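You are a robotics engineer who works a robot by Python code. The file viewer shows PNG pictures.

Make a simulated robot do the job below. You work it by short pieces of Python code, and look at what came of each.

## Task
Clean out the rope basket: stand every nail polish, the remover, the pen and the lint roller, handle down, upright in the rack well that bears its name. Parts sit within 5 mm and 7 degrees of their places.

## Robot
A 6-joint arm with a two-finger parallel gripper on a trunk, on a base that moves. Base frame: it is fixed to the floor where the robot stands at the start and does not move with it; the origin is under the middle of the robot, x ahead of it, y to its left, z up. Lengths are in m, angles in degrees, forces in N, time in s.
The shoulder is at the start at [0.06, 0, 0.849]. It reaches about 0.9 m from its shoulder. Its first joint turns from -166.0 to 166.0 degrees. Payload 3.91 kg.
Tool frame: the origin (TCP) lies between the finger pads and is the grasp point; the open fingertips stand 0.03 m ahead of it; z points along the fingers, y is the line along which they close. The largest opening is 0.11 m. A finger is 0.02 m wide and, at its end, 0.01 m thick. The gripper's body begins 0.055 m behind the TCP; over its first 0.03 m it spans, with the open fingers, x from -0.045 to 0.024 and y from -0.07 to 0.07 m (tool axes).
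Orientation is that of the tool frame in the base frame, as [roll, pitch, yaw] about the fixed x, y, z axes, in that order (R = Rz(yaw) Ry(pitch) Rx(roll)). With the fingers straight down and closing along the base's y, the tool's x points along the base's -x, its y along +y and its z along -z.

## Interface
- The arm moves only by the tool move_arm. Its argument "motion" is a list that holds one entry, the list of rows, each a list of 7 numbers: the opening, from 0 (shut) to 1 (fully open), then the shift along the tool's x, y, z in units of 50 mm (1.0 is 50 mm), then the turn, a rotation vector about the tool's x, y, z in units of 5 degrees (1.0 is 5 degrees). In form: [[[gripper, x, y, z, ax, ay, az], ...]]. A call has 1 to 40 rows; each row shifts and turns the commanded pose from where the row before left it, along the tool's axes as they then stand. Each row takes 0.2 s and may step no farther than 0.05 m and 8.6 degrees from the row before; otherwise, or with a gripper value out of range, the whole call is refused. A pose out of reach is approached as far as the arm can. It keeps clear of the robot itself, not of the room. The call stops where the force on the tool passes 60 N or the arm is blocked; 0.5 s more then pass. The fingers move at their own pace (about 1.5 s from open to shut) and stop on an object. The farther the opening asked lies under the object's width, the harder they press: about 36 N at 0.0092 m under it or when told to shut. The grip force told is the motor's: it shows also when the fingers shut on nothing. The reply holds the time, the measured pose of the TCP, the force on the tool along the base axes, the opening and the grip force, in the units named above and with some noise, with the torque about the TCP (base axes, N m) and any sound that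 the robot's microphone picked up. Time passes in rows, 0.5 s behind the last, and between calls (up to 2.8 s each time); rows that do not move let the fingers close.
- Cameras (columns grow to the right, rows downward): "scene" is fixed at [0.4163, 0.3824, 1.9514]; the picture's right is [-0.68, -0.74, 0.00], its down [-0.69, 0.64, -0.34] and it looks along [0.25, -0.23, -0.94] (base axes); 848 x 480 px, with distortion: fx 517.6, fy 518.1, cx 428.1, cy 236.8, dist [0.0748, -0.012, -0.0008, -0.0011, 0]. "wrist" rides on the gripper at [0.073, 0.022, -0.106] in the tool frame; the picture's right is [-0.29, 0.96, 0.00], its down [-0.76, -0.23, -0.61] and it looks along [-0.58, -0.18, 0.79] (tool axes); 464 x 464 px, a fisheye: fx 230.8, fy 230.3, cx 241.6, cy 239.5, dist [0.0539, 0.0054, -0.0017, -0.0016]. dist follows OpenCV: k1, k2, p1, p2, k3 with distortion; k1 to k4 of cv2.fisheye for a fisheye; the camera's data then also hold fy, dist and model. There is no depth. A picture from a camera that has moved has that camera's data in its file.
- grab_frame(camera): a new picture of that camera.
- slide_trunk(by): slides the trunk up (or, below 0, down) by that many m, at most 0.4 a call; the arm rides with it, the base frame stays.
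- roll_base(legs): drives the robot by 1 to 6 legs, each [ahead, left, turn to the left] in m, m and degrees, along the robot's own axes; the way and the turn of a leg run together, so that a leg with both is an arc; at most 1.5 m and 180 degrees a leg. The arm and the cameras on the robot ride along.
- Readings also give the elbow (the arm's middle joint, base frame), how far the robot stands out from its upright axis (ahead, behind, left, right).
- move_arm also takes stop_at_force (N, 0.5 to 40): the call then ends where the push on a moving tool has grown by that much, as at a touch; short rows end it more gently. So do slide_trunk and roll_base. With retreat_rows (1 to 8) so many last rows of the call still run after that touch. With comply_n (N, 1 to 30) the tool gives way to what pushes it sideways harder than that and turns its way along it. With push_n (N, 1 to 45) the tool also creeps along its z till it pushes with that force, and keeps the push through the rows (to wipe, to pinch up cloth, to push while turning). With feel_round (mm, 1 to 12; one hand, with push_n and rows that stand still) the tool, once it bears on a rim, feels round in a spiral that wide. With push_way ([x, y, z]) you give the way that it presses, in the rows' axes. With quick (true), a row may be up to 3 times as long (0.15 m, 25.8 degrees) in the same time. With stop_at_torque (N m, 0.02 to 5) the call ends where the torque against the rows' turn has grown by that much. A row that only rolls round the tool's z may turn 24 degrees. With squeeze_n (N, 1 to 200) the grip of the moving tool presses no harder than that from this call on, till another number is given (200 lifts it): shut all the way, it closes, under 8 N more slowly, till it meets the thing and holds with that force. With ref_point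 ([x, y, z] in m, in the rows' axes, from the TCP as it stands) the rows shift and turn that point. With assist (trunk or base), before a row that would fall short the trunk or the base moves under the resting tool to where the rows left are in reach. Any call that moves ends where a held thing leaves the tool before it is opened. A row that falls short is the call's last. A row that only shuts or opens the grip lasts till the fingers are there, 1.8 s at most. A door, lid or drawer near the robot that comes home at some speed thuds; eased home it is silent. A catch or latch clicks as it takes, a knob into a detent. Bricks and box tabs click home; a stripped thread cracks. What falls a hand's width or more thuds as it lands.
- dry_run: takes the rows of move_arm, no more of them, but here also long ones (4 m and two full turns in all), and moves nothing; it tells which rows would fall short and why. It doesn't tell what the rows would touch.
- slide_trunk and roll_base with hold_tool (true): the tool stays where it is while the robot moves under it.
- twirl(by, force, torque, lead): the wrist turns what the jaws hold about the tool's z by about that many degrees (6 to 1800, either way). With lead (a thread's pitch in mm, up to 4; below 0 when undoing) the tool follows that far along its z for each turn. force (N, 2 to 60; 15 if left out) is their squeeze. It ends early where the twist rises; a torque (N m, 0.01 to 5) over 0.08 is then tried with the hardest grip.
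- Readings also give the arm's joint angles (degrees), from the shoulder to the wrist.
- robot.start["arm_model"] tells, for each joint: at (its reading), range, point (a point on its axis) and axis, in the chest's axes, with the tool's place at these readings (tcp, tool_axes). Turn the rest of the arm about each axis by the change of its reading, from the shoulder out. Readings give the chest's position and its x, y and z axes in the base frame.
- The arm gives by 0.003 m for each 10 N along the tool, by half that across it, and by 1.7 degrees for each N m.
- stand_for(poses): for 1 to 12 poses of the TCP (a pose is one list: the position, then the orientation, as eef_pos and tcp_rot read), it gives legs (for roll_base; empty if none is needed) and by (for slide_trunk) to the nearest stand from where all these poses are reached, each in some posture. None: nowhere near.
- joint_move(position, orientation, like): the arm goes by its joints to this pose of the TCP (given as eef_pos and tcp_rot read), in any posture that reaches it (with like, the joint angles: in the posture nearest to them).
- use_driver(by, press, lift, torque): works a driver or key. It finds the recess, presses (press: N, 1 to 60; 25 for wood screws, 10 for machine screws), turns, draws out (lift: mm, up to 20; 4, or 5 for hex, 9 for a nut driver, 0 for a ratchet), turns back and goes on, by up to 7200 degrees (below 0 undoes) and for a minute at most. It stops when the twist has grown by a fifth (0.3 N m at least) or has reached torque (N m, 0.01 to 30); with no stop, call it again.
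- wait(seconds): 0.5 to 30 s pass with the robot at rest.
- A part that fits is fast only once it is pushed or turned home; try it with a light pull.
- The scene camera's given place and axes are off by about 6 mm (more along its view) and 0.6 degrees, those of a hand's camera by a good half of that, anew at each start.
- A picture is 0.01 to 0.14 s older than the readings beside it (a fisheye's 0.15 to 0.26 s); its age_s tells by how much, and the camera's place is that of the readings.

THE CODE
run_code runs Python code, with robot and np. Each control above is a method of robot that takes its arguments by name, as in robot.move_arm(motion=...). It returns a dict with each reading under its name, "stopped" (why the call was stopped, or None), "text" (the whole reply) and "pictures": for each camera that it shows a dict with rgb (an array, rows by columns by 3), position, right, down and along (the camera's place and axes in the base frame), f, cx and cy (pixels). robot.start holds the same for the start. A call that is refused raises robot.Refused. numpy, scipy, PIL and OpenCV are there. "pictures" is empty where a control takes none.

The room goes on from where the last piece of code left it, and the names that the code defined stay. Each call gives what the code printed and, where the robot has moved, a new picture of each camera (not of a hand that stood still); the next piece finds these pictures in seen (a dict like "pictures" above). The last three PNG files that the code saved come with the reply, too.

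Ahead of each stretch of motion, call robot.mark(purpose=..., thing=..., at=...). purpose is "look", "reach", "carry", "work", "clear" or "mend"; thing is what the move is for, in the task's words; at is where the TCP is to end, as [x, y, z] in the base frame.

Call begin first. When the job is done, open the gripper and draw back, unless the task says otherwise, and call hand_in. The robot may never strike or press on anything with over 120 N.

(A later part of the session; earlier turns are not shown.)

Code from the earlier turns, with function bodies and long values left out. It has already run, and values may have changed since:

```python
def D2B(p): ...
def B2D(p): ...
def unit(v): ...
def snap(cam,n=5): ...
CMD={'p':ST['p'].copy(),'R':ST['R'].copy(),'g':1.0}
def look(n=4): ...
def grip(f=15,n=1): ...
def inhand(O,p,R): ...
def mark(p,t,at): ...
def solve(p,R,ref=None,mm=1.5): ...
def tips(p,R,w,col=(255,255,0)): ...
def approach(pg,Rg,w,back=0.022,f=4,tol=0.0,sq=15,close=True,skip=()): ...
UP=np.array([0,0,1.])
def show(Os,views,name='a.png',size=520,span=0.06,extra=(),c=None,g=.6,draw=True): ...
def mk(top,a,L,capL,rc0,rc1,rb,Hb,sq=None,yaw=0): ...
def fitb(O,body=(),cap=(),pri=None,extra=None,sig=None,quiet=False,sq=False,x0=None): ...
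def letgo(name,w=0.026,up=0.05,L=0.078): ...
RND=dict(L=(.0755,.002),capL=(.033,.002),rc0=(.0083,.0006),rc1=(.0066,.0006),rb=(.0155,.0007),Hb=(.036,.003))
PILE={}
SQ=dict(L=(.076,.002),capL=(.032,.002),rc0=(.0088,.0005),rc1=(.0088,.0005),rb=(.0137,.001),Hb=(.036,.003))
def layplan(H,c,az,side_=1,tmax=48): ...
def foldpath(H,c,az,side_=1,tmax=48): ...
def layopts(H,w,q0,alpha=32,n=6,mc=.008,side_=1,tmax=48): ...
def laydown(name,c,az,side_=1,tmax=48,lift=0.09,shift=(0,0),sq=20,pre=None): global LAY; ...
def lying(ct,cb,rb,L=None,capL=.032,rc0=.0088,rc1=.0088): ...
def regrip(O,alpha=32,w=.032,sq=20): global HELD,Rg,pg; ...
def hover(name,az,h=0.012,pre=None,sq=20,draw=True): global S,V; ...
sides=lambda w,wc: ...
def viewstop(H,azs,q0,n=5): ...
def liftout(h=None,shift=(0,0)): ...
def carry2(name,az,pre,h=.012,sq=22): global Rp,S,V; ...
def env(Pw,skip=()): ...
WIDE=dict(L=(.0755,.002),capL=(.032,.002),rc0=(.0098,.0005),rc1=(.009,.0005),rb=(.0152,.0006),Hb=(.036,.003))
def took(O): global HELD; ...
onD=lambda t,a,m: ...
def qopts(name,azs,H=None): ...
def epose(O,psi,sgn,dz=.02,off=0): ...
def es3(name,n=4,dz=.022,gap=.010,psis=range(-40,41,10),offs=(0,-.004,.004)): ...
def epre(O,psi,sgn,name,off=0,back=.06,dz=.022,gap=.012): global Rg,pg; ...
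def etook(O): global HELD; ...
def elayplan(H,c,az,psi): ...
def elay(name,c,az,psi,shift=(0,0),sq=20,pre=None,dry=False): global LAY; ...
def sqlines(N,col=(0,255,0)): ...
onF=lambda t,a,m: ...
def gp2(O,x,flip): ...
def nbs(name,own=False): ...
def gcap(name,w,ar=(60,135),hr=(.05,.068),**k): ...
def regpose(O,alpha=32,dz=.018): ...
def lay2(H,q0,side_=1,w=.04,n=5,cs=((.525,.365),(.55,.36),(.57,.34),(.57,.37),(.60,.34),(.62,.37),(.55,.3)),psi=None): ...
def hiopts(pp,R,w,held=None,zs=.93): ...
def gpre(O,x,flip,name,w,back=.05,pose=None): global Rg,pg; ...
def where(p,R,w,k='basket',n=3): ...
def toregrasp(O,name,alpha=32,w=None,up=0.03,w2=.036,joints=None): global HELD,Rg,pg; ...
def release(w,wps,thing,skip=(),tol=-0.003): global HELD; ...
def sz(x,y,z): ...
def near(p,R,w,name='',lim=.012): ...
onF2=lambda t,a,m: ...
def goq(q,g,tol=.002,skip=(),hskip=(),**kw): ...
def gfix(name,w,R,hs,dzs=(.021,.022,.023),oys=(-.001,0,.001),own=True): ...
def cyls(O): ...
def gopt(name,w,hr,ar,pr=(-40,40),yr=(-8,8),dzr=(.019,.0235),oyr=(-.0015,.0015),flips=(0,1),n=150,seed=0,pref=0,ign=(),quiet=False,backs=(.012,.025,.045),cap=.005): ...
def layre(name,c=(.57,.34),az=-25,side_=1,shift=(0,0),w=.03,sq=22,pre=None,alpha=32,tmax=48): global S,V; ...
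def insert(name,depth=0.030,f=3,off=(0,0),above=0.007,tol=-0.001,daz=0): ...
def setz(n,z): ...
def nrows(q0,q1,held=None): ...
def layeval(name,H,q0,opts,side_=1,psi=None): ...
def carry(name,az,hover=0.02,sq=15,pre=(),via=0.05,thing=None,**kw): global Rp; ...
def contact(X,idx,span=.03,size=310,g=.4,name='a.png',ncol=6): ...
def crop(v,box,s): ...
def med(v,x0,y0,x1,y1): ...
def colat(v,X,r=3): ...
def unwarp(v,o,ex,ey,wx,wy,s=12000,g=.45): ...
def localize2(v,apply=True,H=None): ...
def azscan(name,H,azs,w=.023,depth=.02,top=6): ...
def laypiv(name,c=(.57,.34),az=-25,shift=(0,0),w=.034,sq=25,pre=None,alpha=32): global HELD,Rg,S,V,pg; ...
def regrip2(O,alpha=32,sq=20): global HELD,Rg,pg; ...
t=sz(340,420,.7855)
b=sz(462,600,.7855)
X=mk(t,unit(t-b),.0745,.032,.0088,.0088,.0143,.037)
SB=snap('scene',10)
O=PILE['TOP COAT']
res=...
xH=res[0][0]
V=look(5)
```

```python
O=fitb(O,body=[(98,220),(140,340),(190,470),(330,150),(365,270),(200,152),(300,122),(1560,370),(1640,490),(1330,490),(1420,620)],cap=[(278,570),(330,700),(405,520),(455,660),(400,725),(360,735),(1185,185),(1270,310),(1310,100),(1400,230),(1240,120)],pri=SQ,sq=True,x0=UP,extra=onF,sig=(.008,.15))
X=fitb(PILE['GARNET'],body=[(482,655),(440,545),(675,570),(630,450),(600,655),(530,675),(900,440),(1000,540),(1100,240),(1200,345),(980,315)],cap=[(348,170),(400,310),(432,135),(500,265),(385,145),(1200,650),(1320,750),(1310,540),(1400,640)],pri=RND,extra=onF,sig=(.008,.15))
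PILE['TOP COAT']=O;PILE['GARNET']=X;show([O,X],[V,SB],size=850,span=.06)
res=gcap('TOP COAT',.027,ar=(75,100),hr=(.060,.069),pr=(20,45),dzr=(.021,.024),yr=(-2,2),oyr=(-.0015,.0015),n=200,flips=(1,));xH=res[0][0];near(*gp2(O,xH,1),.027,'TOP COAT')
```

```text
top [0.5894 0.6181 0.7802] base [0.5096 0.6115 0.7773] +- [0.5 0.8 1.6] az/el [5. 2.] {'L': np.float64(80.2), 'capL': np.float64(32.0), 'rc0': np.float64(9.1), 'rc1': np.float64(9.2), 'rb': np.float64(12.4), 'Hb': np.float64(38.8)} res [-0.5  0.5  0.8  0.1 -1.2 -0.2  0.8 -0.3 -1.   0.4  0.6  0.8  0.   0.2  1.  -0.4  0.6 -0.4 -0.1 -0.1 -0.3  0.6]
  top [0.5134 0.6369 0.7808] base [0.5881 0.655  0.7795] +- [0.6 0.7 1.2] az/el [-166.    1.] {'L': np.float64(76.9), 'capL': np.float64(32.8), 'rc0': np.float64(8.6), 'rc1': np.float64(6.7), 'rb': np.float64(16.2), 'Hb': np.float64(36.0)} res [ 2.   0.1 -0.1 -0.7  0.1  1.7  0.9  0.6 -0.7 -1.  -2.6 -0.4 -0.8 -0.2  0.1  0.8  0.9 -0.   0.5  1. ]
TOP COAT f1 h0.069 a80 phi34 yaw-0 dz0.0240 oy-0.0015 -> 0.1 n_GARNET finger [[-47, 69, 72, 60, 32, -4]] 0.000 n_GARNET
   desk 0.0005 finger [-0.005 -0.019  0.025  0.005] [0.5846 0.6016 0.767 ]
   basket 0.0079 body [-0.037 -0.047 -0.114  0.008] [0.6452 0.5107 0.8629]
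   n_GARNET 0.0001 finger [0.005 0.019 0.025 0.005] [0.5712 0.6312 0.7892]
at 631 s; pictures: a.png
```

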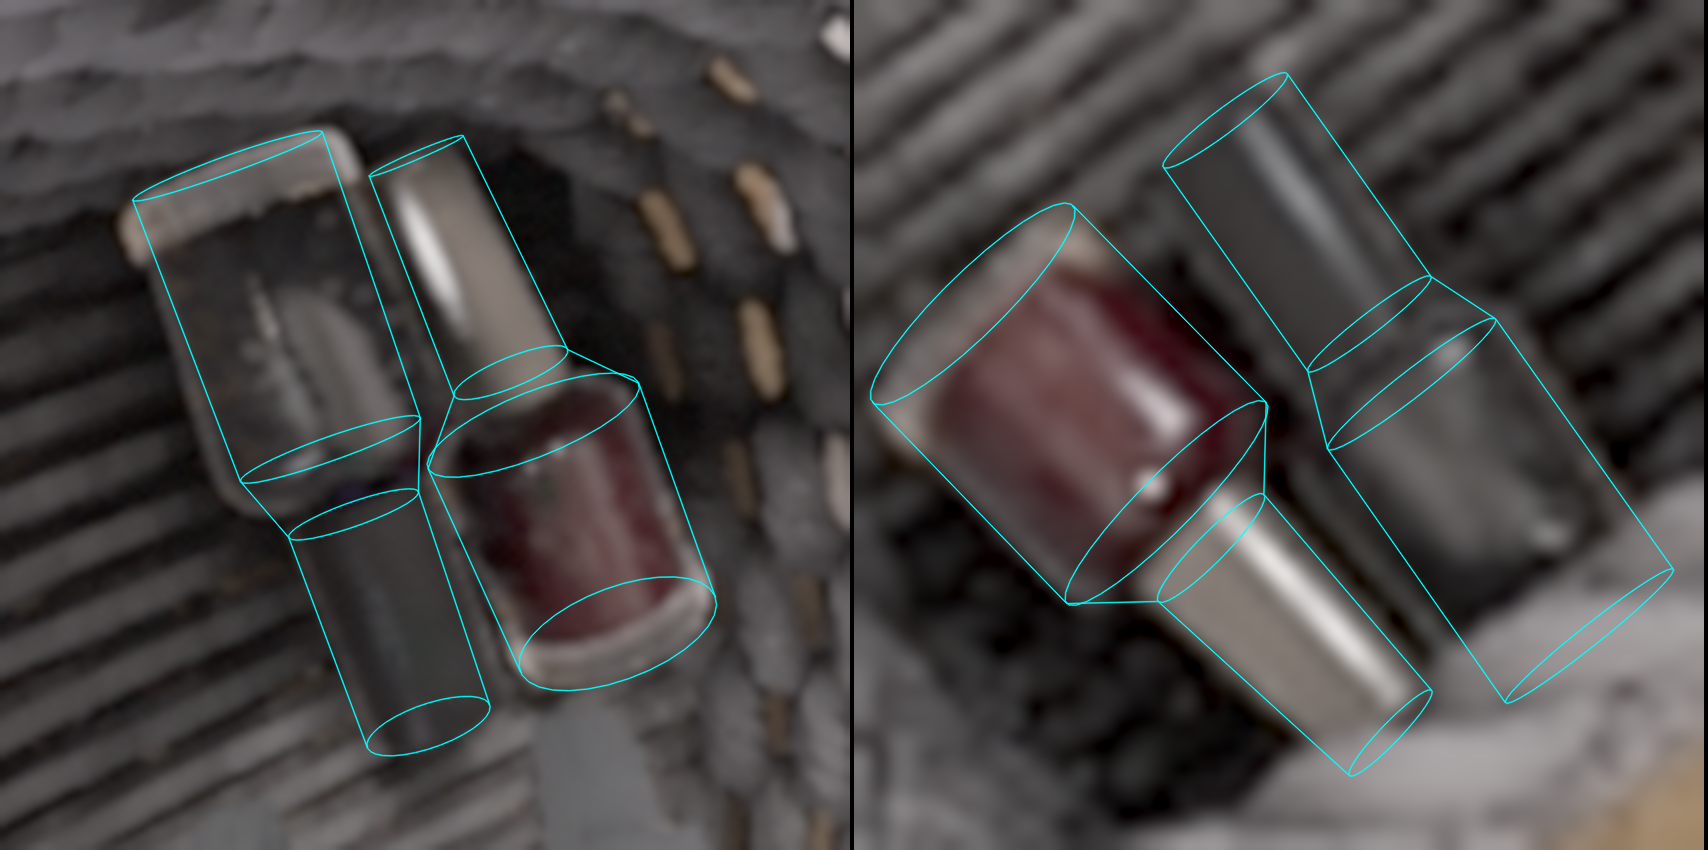

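```python
show([O,X],[V],size=1000,span=.06,draw=False)
```

```text
at 631 s; pictures: a.png
```

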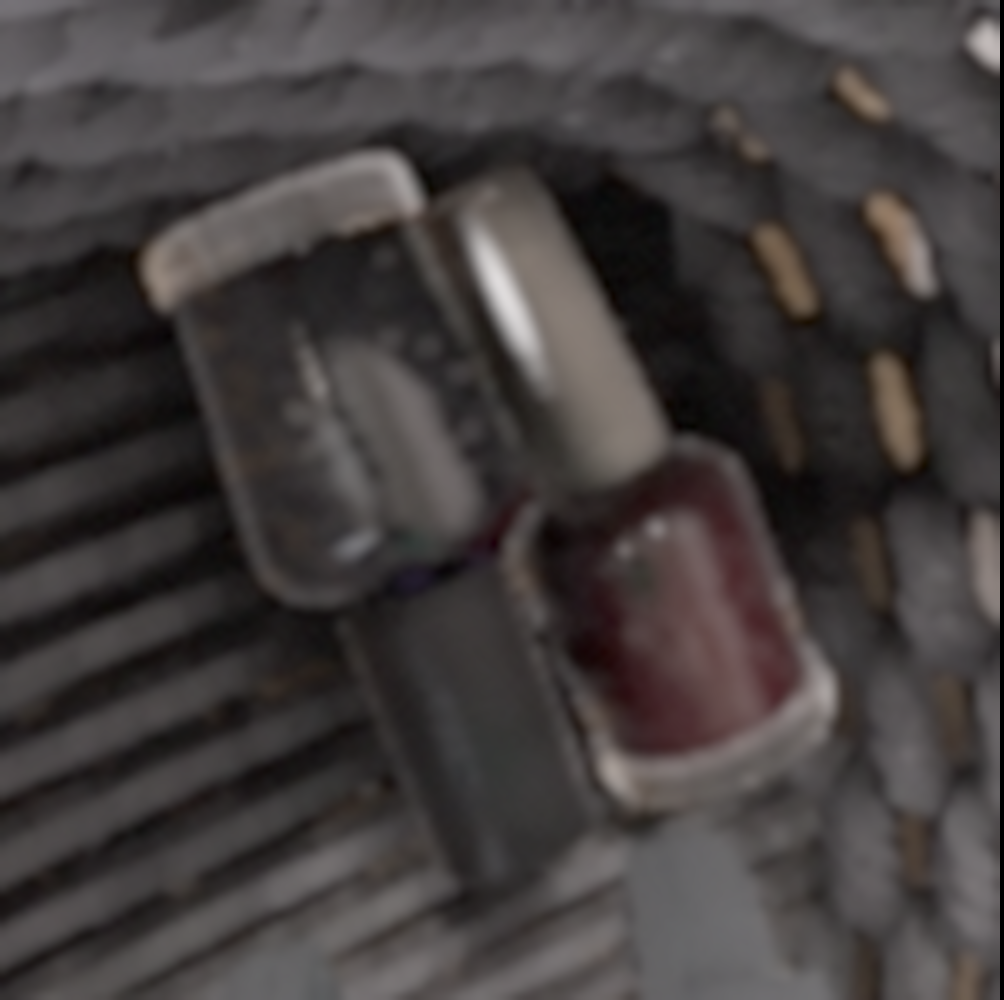

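```python
onZ=lambda z:(lambda t,a,m:np.array([(t[2]-a[2]*(m['L']-.018)-z)/.0005,a[2]/.015]))
O=fitb(O,body=[(140,268),(185,390),(245,560),(412,165),(460,290),(280,178),(370,147),(190,218)],cap=[(345,650),(390,765),(435,870),(530,640),(585,790),(520,885),(570,855)],pri=SQ,sq=True,x0=UP,extra=onZ(.7845),sig=(.008,.15))
X=fitb(X,body=[(600,785),(555,660),(838,690),(780,560),(745,460),(740,790),(660,812)],cap=[(435,215),(540,175),(600,295),(665,430),(480,178)],pri=RND,extra=onZ(.7845),sig=(.008,.15))
PILE['TOP COAT']=O;PILE['GARNET']=X;show([O,X],[V,SB],size=850,span=.06)
res=gcap('TOP COAT',.027,ar=(75,100),hr=(.060,.069),pr=(20,45),dzr=(.021,.024),yr=(-2,2),oyr=(-.0015,.0015),n=200,flips=(1,));xH=res[0][0];near(*gp2(O,xH,1),.027,'TOP COAT')
```

```text
top [0.5881 0.617  0.785 ] base [0.5101 0.6073 0.7845] +- [0.4 0.7 0.6] az/el [7. 0.] {'L': np.float64(78.6), 'capL': np.float64(32.0), 'rc0': np.float64(9.4), 'rc1': np.float64(9.5), 'rb': np.float64(12.5), 'Hb': np.float64(37.0)} res [-1.3 -0.1  2.  -0.4  0.   0.3  0.4 -0.4  0.2  0.5 -0.   0.6  0.9  0.5 -0.2]
  top [0.5134 0.6335 0.7843] base [0.5865 0.6503 0.7845] +- [0.6 0.7 0.6] az/el [-167.   -0.] {'L': np.float64(75.0), 'capL': np.float64(34.3), 'rc0': np.float64(8.2), 'rc1': np.float64(6.2), 'rb': np.float64(15.5), 'Hb': np.float64(36.0)} res [ 1.1 -1.1  1.4 -0.8 -0.3 -0.5  0.5 -0.4 -0.2 -0.3  0.3  0.2]
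TOP COAT f1 h0.069 a86 phi38 yaw-0 dz0.0240 oy-0.0002 -> -0.7 n_GARNET finger [[-47, 67, 77, 75, 28, -20]] -0.001 n_GARNET
   desk 0.0057 finger [-0.005 -0.019  0.025  0.005] [0.5853 0.6022 0.7722]
   basket 0.0007 cam [ 0.08   0.024 -0.115  0.022] [0.5157 0.538  0.9126]
   n_GARNET -0.0007 finger [0.005 0.019 0.025 0.005] [0.5715 0.6303 0.7959]
at 631 s; pictures: a.png
```

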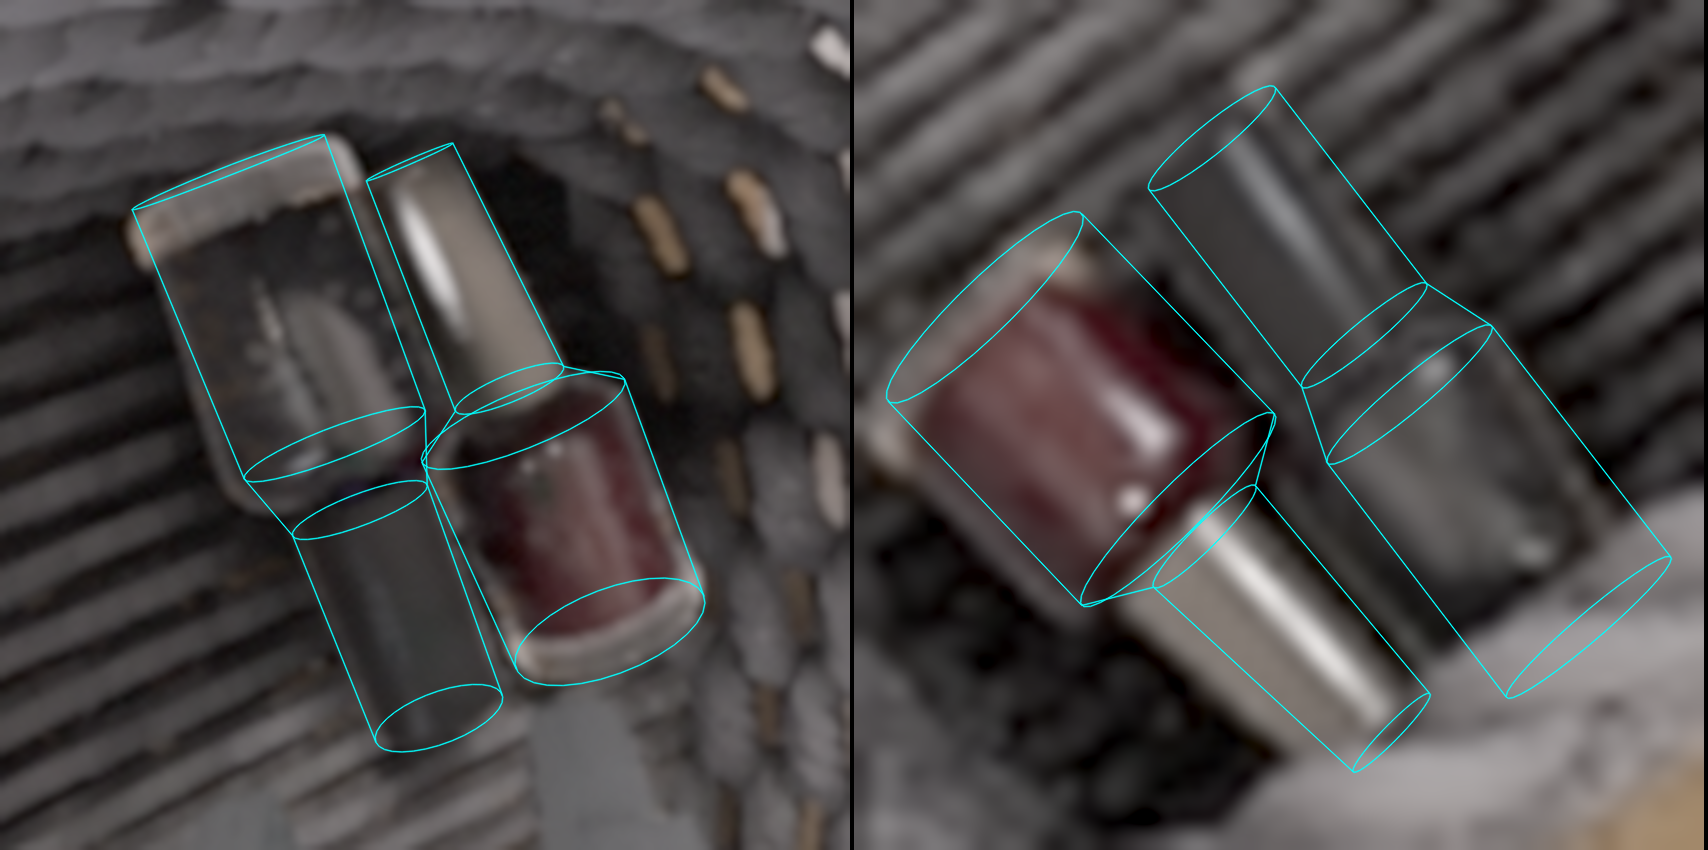

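```python
for x in ([.069,82,36,0,.0235,-.0005],[.069,80,33,0,.024,-.001],[.067,82,38,0,.024,0],[.069,78,38,0,.024,0]):
    print(x);near(*gp2(O,x,1),.026,'TOP COAT')
```

```text
[0.069, 82, 36, 0, 0.0235, -0.0005]
   desk 0.0059 finger [-0.005 -0.018  0.025  0.005] [0.5851 0.6028 0.7724]
   basket 0.0054 body [-0.037 -0.047 -0.114  0.008] [0.6477 0.5081 0.8634]
   n_GARNET -0.0013 finger [-0.005  0.018  0.025  0.005] [0.5813 0.6317 0.7935]
[0.069, 80, 33, 0, 0.024, -0.001]
   desk 0.0066 finger [-0.005 -0.018  0.025  0.005] [0.5852 0.6016 0.7731]
   basket 0.0015 body [-0.037 -0.047 -0.114  0.008] [0.6517 0.5133 0.8678]
   n_GARNET -0.0015 finger [-0.005  0.018  0.025  0.005] [0.5814 0.6315 0.7927]
[0.067, 82, 38, 0, 0.024, 0]
   desk 0.0061 finger [-0.005 -0.018  0.025  0.005] [0.5831 0.6031 0.7726]
   basket 0.0066 body [-0.037 -0.047 -0.114  0.008] [0.6461 0.5053 0.86  ]
   n_GARNET -0.0006 finger [-0.005  0.018  0.025  0.005] [0.5794 0.6313 0.7947]
[0.069, 78, 38, 0, 0.024, 0]
   desk 0.0058 finger [-0.005 -0.018  0.025  0.005] [0.5849 0.6036 0.7723]
   basket -0.0038 body [-0.037 -0.047 -0.114  0.008] [0.6568 0.5093 0.8568]
   n_GARNET -0.0008 finger [-0.005  0.018  0.025  0.005] [0.5813 0.6317 0.7945]
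at 631 s; pictures: none, as the robot has not moved
```

```python
def lowtip(p,R,w):
    return min((p+R@[x,y,.03])[2] for x in(-.008,.008) for y in(-w/2-.009,w/2+.009))
for x in ([.072,85,26,0,.025,-.0018],[.072,88,28,0,.0255,-.0018],[.072,86,30,0,.026,-.0015],[.073,90,26,0,.025,-.0018]):
    p,R=gp2(O,x,1);print(x,'low %.4f'%lowtip(p,R,.023),np.round(solve(p,R)));near(p,R,.023,'TOP COAT')
```

```text
[0.072, 85, 26, 0, 0.025, -0.0018] low 0.7702 [-49.  67.  70.  40.  32.  16.]
   desk 0.0099 finger [-0.005 -0.017  0.025  0.005] [0.5886 0.6002 0.7764]
   basket 0.0114 body [-0.037 -0.047 -0.114  0.008] [0.6422 0.5198 0.8855]
   n_GARNET -0.0007 finger [0.005 0.017 0.025 0.005] [0.5749 0.6289 0.792 ]
[0.072, 88, 28, 0, 0.0255, -0.0018] low 0.7703 [-50.  66.  73.  46.  27.  11.]
   desk 0.0100 finger [-0.005 -0.017  0.025  0.005] [0.5887 0.6002 0.7765]
   basket 0.0073 cam [ 0.08   0.024 -0.115  0.022] [0.512  0.5595 0.9213]
   n_GARNET -0.0001 finger [0.005 0.017 0.025 0.005] [0.575  0.6286 0.7927]
[0.072, 86, 30, 0, 0.026, -0.0015] low 0.7701 [-48.  67.  73.  51.  29.   5.]
   desk 0.0098 finger [-0.005 -0.017  0.025  0.005] [0.5887 0.6006 0.7763]
   basket 0.0104 cam [ 0.08   0.024 -0.115  0.022] [0.5178 0.5542 0.9224]
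   n_GARNET 0.0007 finger [0.005 0.017 0.025 0.005] [0.5751 0.6282 0.7939]
[0.073, 90, 26, 0, 0.025, -0.0018] low 0.7707 [-51.  66.  73.  39.  25.  18.]
   desk 0.0102 finger [ 0.005 -0.017  0.025  0.005] [0.5798 0.5989 0.7767]
   basket 0.0048 cam [ 0.08   0.024 -0.115  0.022] [0.5074 0.5652 0.92  ]
   n_GARNET -0.0010 finger [0.005 0.017 0.025 0.005] [0.5759 0.6292 0.7916]
at 631 s; pictures: none, as the robot has not moved
```

```python
pg,Rg=gp2(O,[.071,86,28,0,.025,-.0012],1);mark('reach','TOP COAT nail polish',pg)
r=approach(pg,Rg,.024,back=.018,f=3,close=False)
V=look(4);show([O,X],[V],size=900,span=.06)
```

```text
rows 9 clear 0.0097 desk finger row 9 jmargin 51
t634 D[0.5846 0.6034 0.8064] err[ 0.8 -0.3 -0. ] w0.0239 gf0 F[-0.2, -0.4, -0.5] T[-0.01, 0.0, -0.02] q[-49  67  71  45  30  11]
  left to go 0.0000
at 634 s; pictures: scene, wrist, a.png
```

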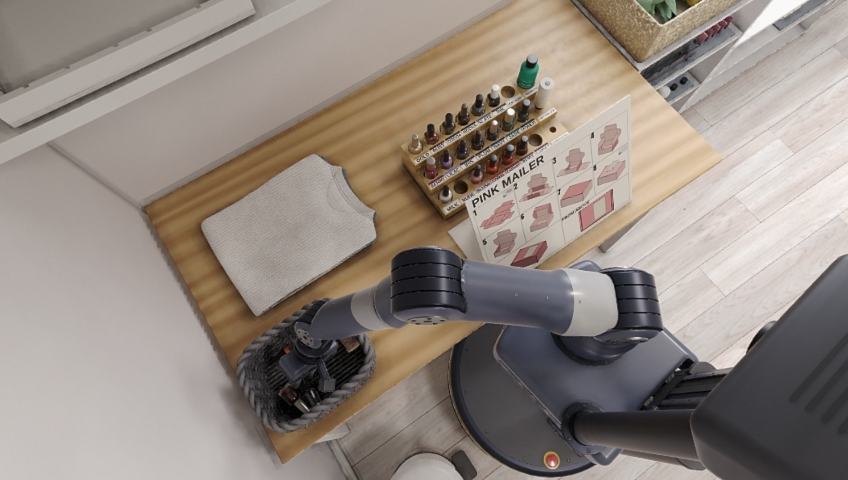

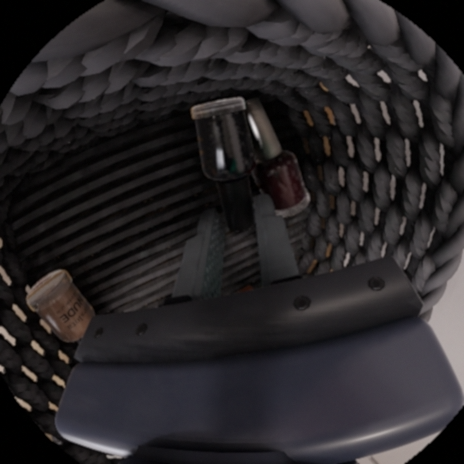

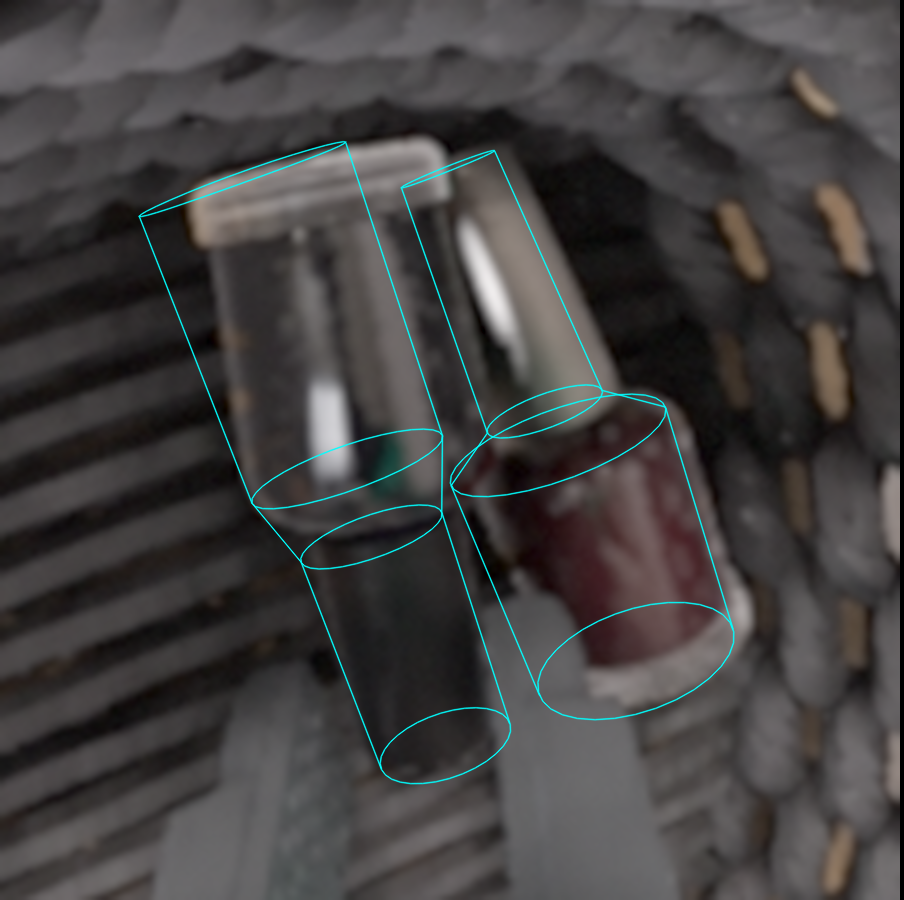

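```python
S=snap('scene',8);show([O,X],[V,S],size=900,span=.06,draw=False,extra=[],g=.5)
```

```text
at 634 s; pictures: a.png
```

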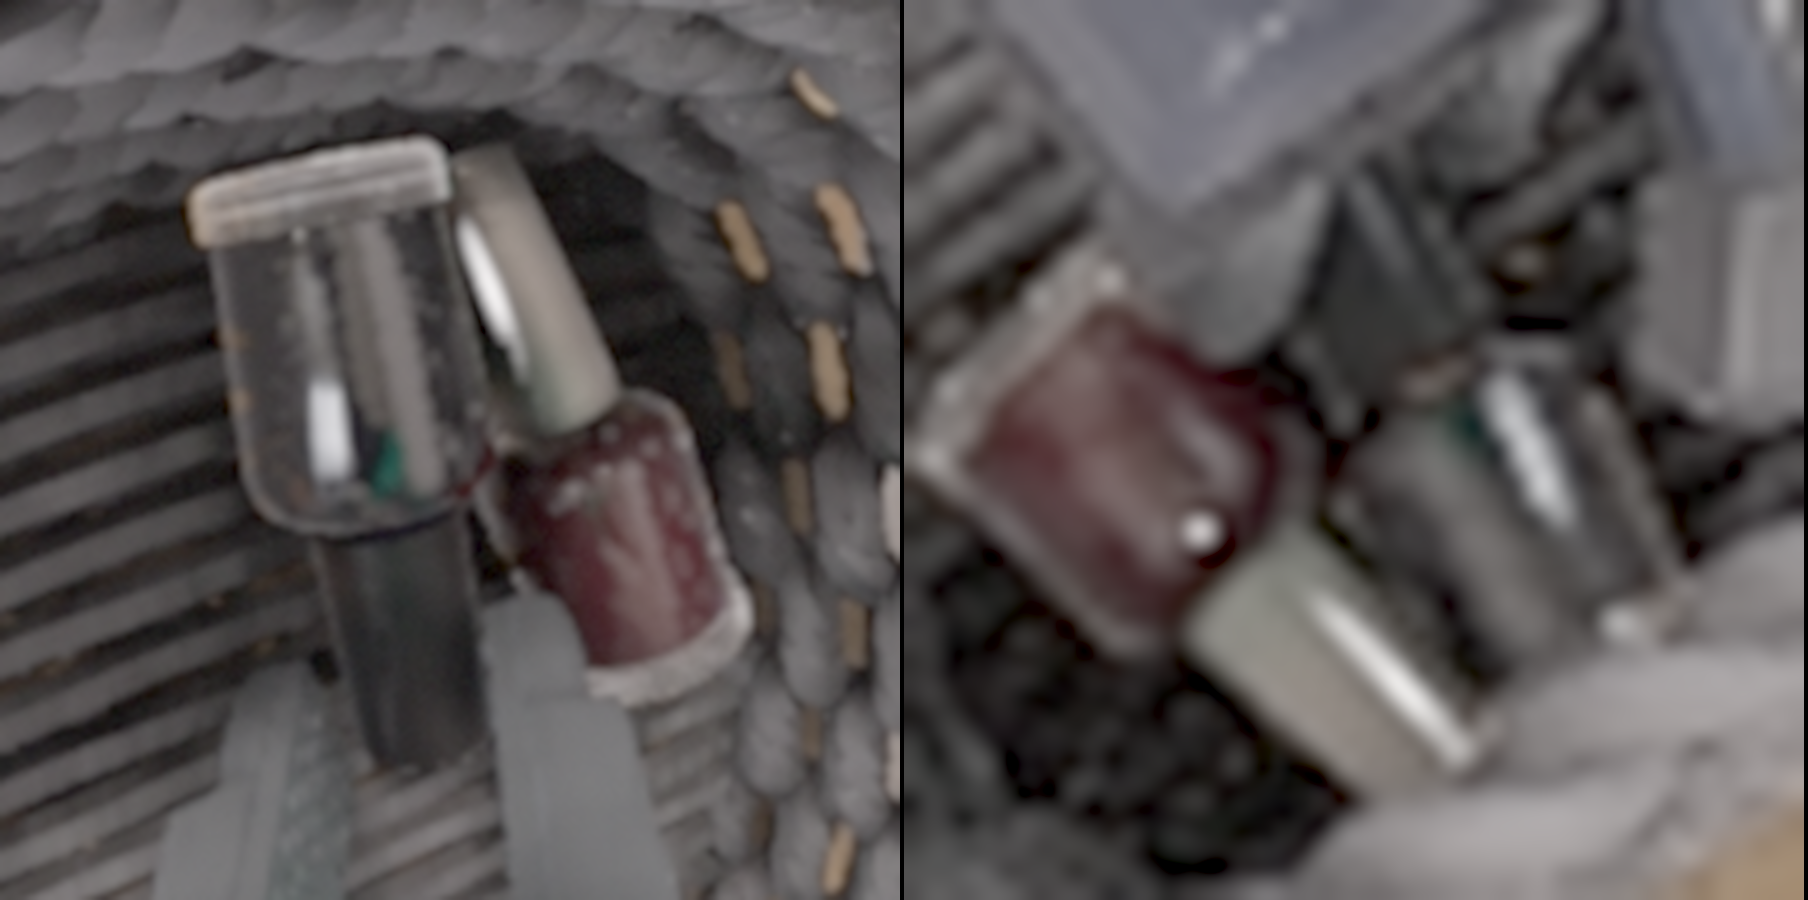

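```python
O2=fitb(O,body=[(188,205),(222,340),(245,480),(447,155),(470,320),(320,155),(410,137),(1590,370),(1680,570),(1335,490),(1440,640)],cap=[(308,550),(330,640),(362,740),(465,530),(478,600),(410,770),(465,750),(1315,300),(1440,200),(1490,300)],pri=dict(SQ,L=(.0745,.001)),sq=True,x0=O['sq'],sig=(.008,.3))
H=inhand(O2,CMD['p'],CMD['R']);L=O2['L']
for h in (L,L-.01,L-.02): print(np.round(H['b']+H['a']*h,4))
show([O2,X],[V,S],size=900,span=.06,extra=tips(CMD['p'],CMD['R'],.024))
```

```text
top [0.5849 0.6134 0.7884] base [0.5107 0.6156 0.7844] +- [0.4 0.9 2.5] az/el [-2.  3.] {'L': np.float64(74.4), 'capL': np.float64(31.7), 'rc0': np.float64(9.7), 'rc1': np.float64(9.0), 'rb': np.float64(13.0), 'Hb': np.float64(38.8)} res [ 0.3 -1.4  1.5  0.5 -1.7 -0.9  0.8  1.  -1.4  2.4 -0.5  0.5  0.9 -0.8  0.6  1.3  0.8 -1.1 -1.5  0.2 -0.9]
[-0.0034  0.0001  0.0203]
[0.0063 0.0012 0.0221]
[0.0161 0.0023 0.0239]
at 634 s; pictures: a.png
```

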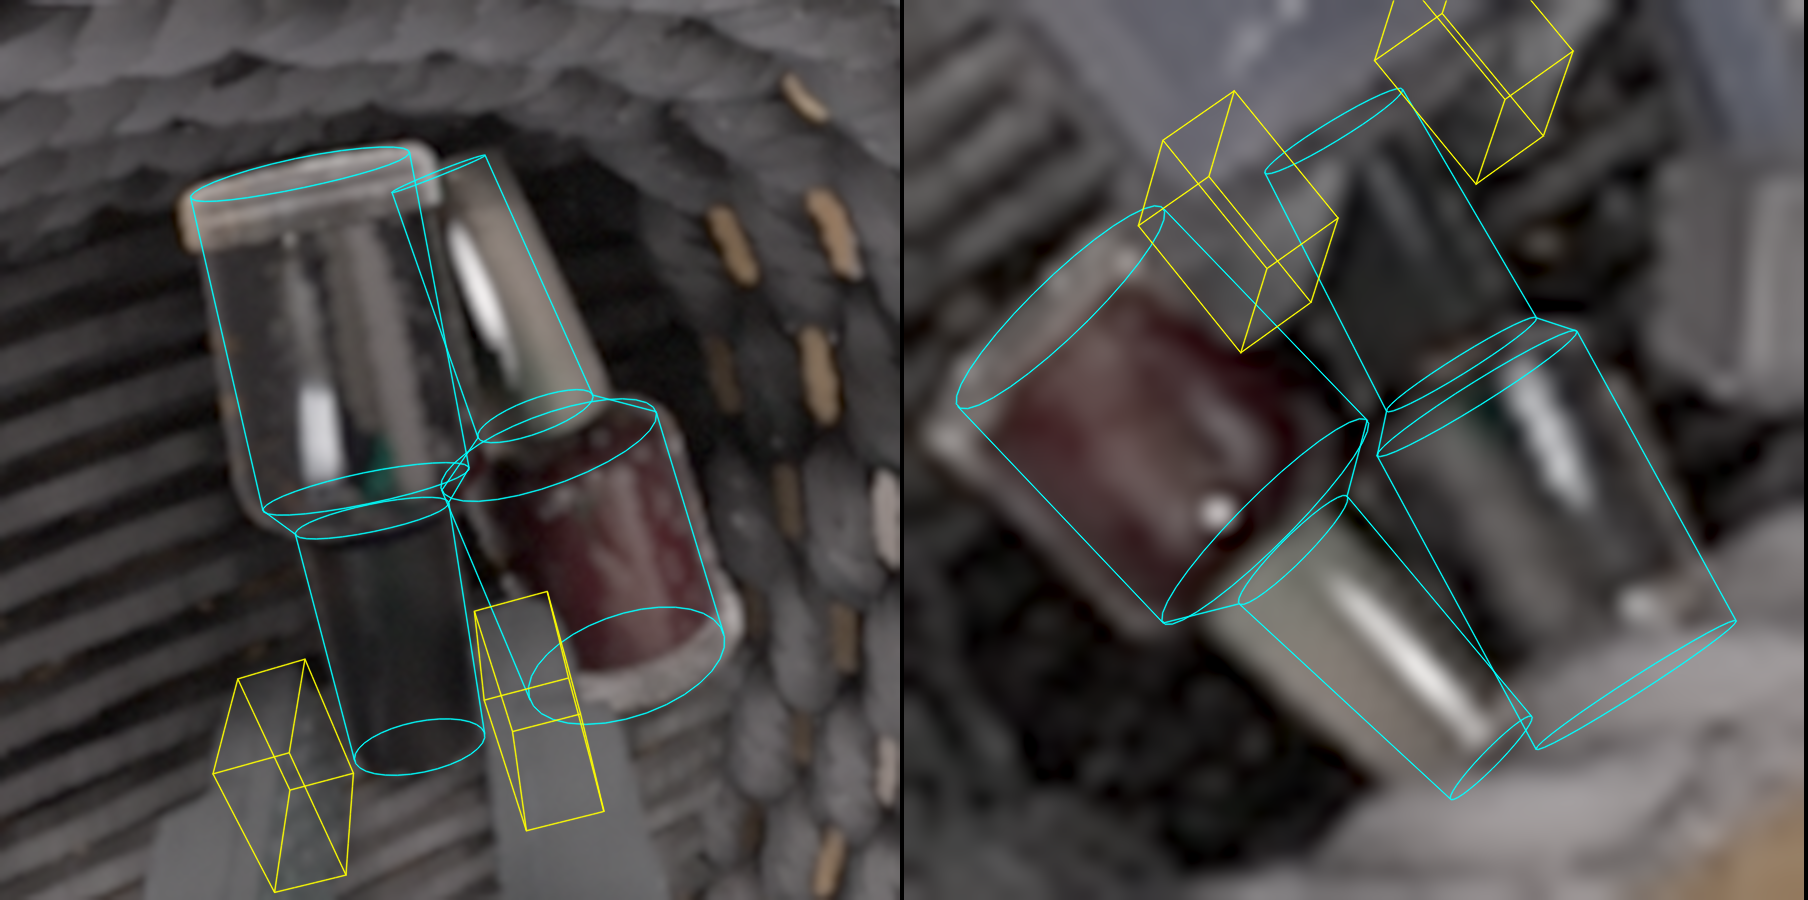

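```python
r=grip(25);V=look(4);S=snap('scene',6);show([O2,X],[V,S],size=900,span=.06,extra=tips(CMD['p'],CMD['R'],.0175),draw=False)
```

```text
t635 D[0.5844 0.6031 0.8074] err[ 0.3 -0.5  1. ] w0.0182 gf21 F[0.0, -0.3, 2.3] T[0.08, 0.08, -0.01] q[-49  67  71  44  30  12] mean force: [0.51, -0.01, 1.66]
at 635 s; pictures: scene, wrist, a.png
```

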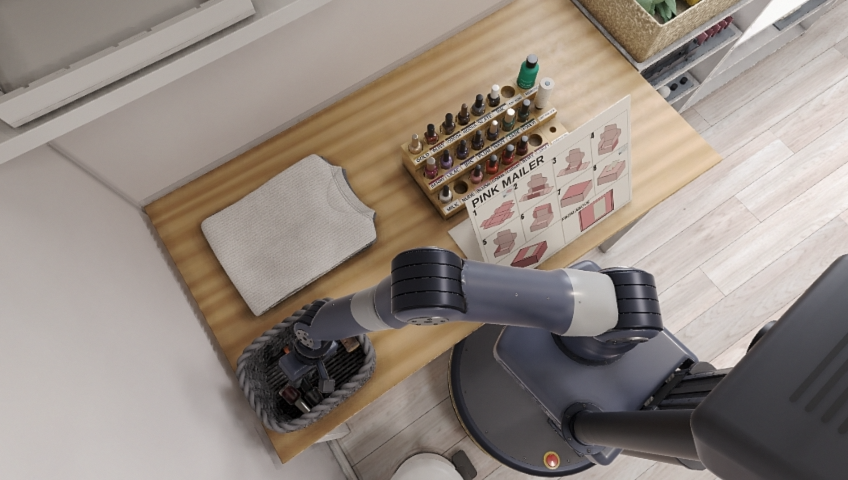

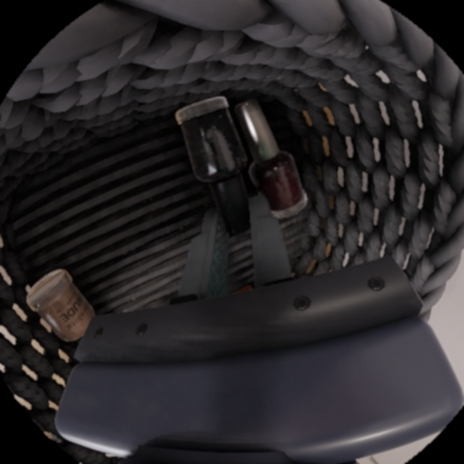

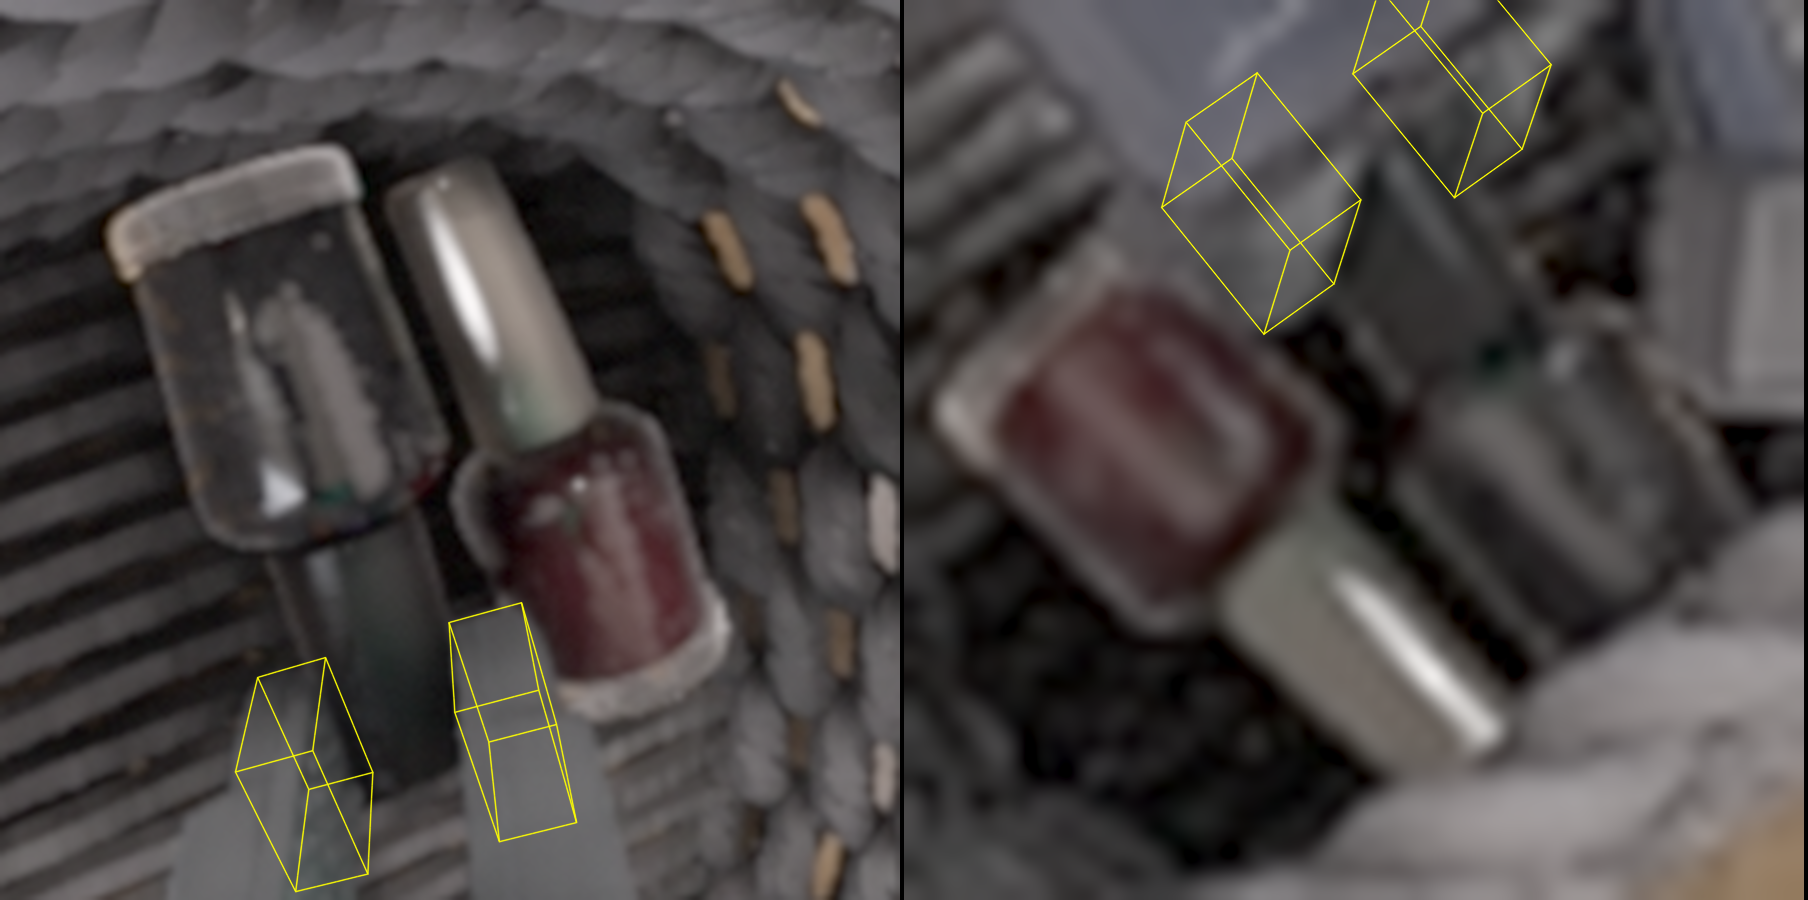

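```python
O3=fitb(O2,body=[(105,235),(145,350),(195,510),(350,160),(400,320),(445,440),(220,172),(310,145),(1670,390),(1740,500),(1400,480),(1500,610)],cap=[(265,570),(300,660),(415,510),(445,610),(400,790),(440,772),(1330,300),(1390,390),(1480,230),(1540,320)],pri=dict(SQ,L=(.0745,.001)),sq=True,x0=O['sq'],sig=(.008,.3))
H=inhand(O3,CMD['p'],CMD['R']);L=O3['L']
for h in (L,L-.01,0): print(np.round(H['b']+H['a']*h,4))
show([O3],[V,S],size=700,span=.06)
```

```text
top [0.5878 0.6144 0.7849] base [0.5095 0.6086 0.7758] +- [0.4 0.9 2.7] az/el [4. 7.] {'L': np.float64(79.0), 'capL': np.float64(34.5), 'rc0': np.float64(10.3), 'rc1': np.float64(9.7), 'rb': np.float64(13.3), 'Hb': np.float64(39.8)} res [ 1.1 -0.6  2.1 -0.4 -1.2  0.7 -0.6  0.7 -1.3 -2.2  1.4  0.5  0.9  1.   0.  -0.1  1.4 -0.1  1.2  1.4 -3.8  0.5]
[-0.0065 -0.001   0.0238]
[ 0.0033 -0.0011  0.0257]
[ 0.0711 -0.0017  0.0387]
at 635 s; pictures: a.png
```

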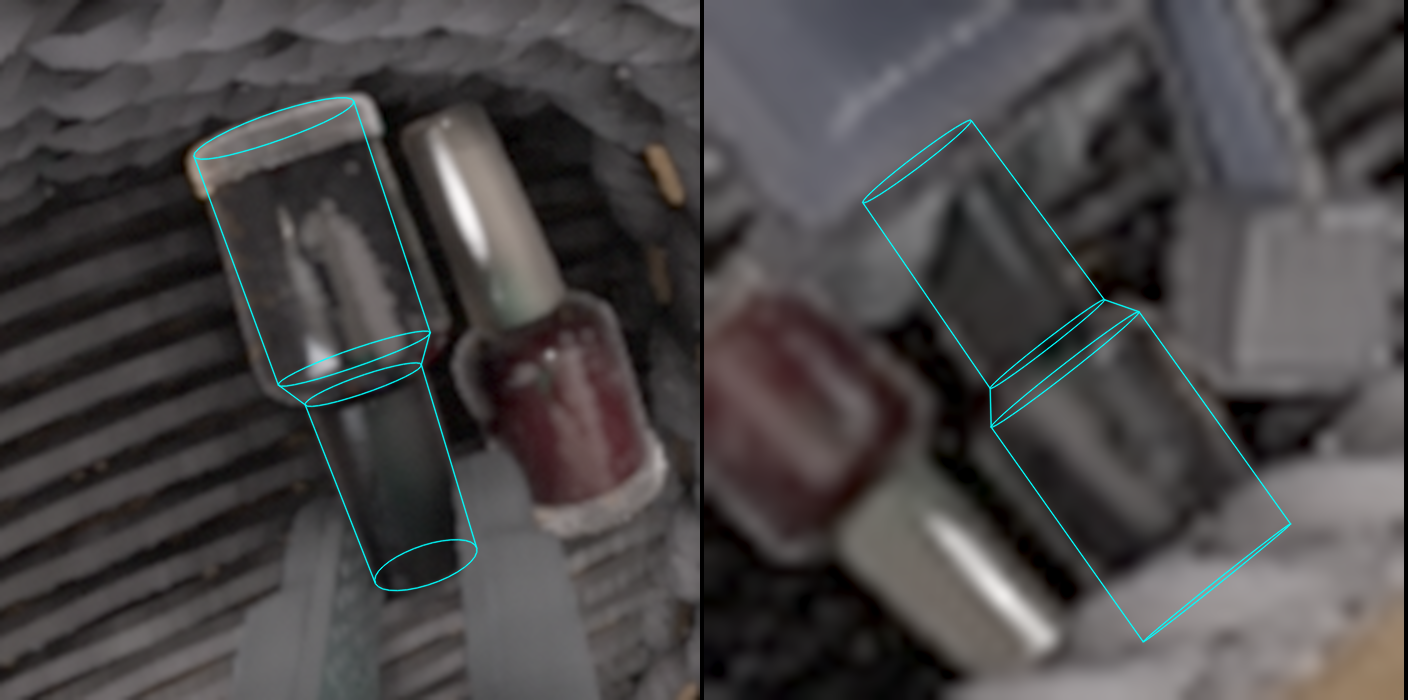

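```python
O3['sq']=None
O3=fitb(O3,body=[(186,165),(218,255),(255,370),(376,105),(415,235),(448,325),(275,113),(345,94),(1200,375),(1255,460),(985,450),(1065,550)],cap=[(308,420),(336,495),(425,372),(448,455),(415,590),(447,578),(930,305),(980,380),(1050,255),(1095,322)],pri=dict(WIDE,L=(.0765,.001)),extra=lambda t,a,m:np.array([(t[2]-a[2]*(m['L']-.018)-.7835)/.0015]),sig=(.008,.3))
H=inhand(O3,CMD['p'],CMD['R']);L=O3['L']
for h in (L,L-.01,0): print(np.round(H['b']+H['a']*h,4))
show([O3],[V,S],size=700,span=.06)
```

```text
top [0.5865 0.6128 0.7882] base [0.5099 0.6079 0.7807] +- [0.4 0.6 1.8] az/el [4. 6.] {'L': np.float64(77.1), 'capL': np.float64(34.7), 'rc0': np.float64(10.3), 'rc1': np.float64(9.4), 'rb': np.float64(15.3), 'Hb': np.float64(39.1)} res [-0.  -0.3  1.2 -0.4 -0.9  1.3 -0.2  0.7 -0.6 -1.2  1.3 -0.4  0.7  1.  -0.4 -0.3  0.5  0.   1.5  1.3 -3.8  0.5]
[-0.0048 -0.0007  0.0204]
[ 0.005  -0.0006  0.0221]
[0.0711 0.0001 0.034 ]
at 635 s; pictures: a.png
```

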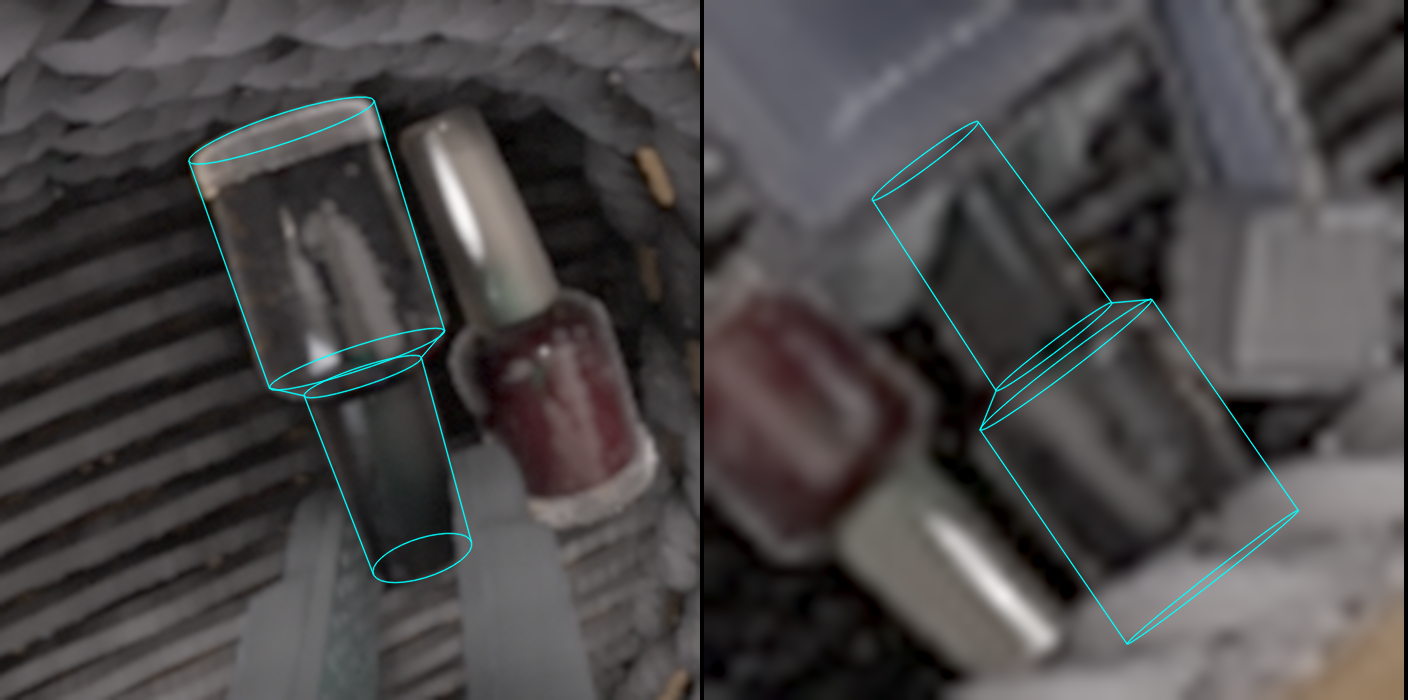

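```python
t_=np.array([-.005,0,.0215]);a_=unit(t_-np.array([.071,0,.032]));HELD=mk(t_,a_,.0765,.032,.0098,.009,.0152,.038);PILE.pop('TOP COAT');p0=CMD['p'].copy();VG=V
pre=[dict(p=p0+D2B([.005,-.003,.008]),v=.008),dict(p=p0+D2B([.014,-.008,.04]),v=.018),dict(p=p0+D2B([.02,-.02,.135]),v=.035,b=.8)]
r=laypiv('TOP COAT nail polish',pre=pre,w=.036)
```

```text
rows 17 clear 0.0146 basket held row 6 jmargin 48
t638 D[0.5863 0.3325 0.8166] err[ 0.8 -0.5 -0.1] w0.0182 gf22 F[-0.5, 0.0, 0.2] T[-0.04, 0.02, 0.01] q[-33  52 103  15  28  52]
  rows 7 clear 0.0027 desk finger row 7 jmargin 48
t640 D[0.5863 0.3339 0.7999] err[  0.7   1.1 -16.8] w0.0181 gf22 F[-0.2, -0.7, -0.2] T[0.0, -0.04, 0.0] q[-33  55 103  16  26  51] STOP: stopped in row 7: the force on the tool changed by as much as was asked; the commanded pose now lies on the row's line, as far along as the tool got
  above plan by 0.0012
  rows 10 clear 0.0030 start contact row 0
t643 D[0.5931 0.3268 0.798 ] err[-1.1 -1.9 -1.2] w0.0363 gf0 F[-0.3, -0.7, -0.3] T[-0.01, 0.01, -0.02] q[-15  74  80  41  77  20]
at 643 s; pictures: scene, wrist, a.png
```

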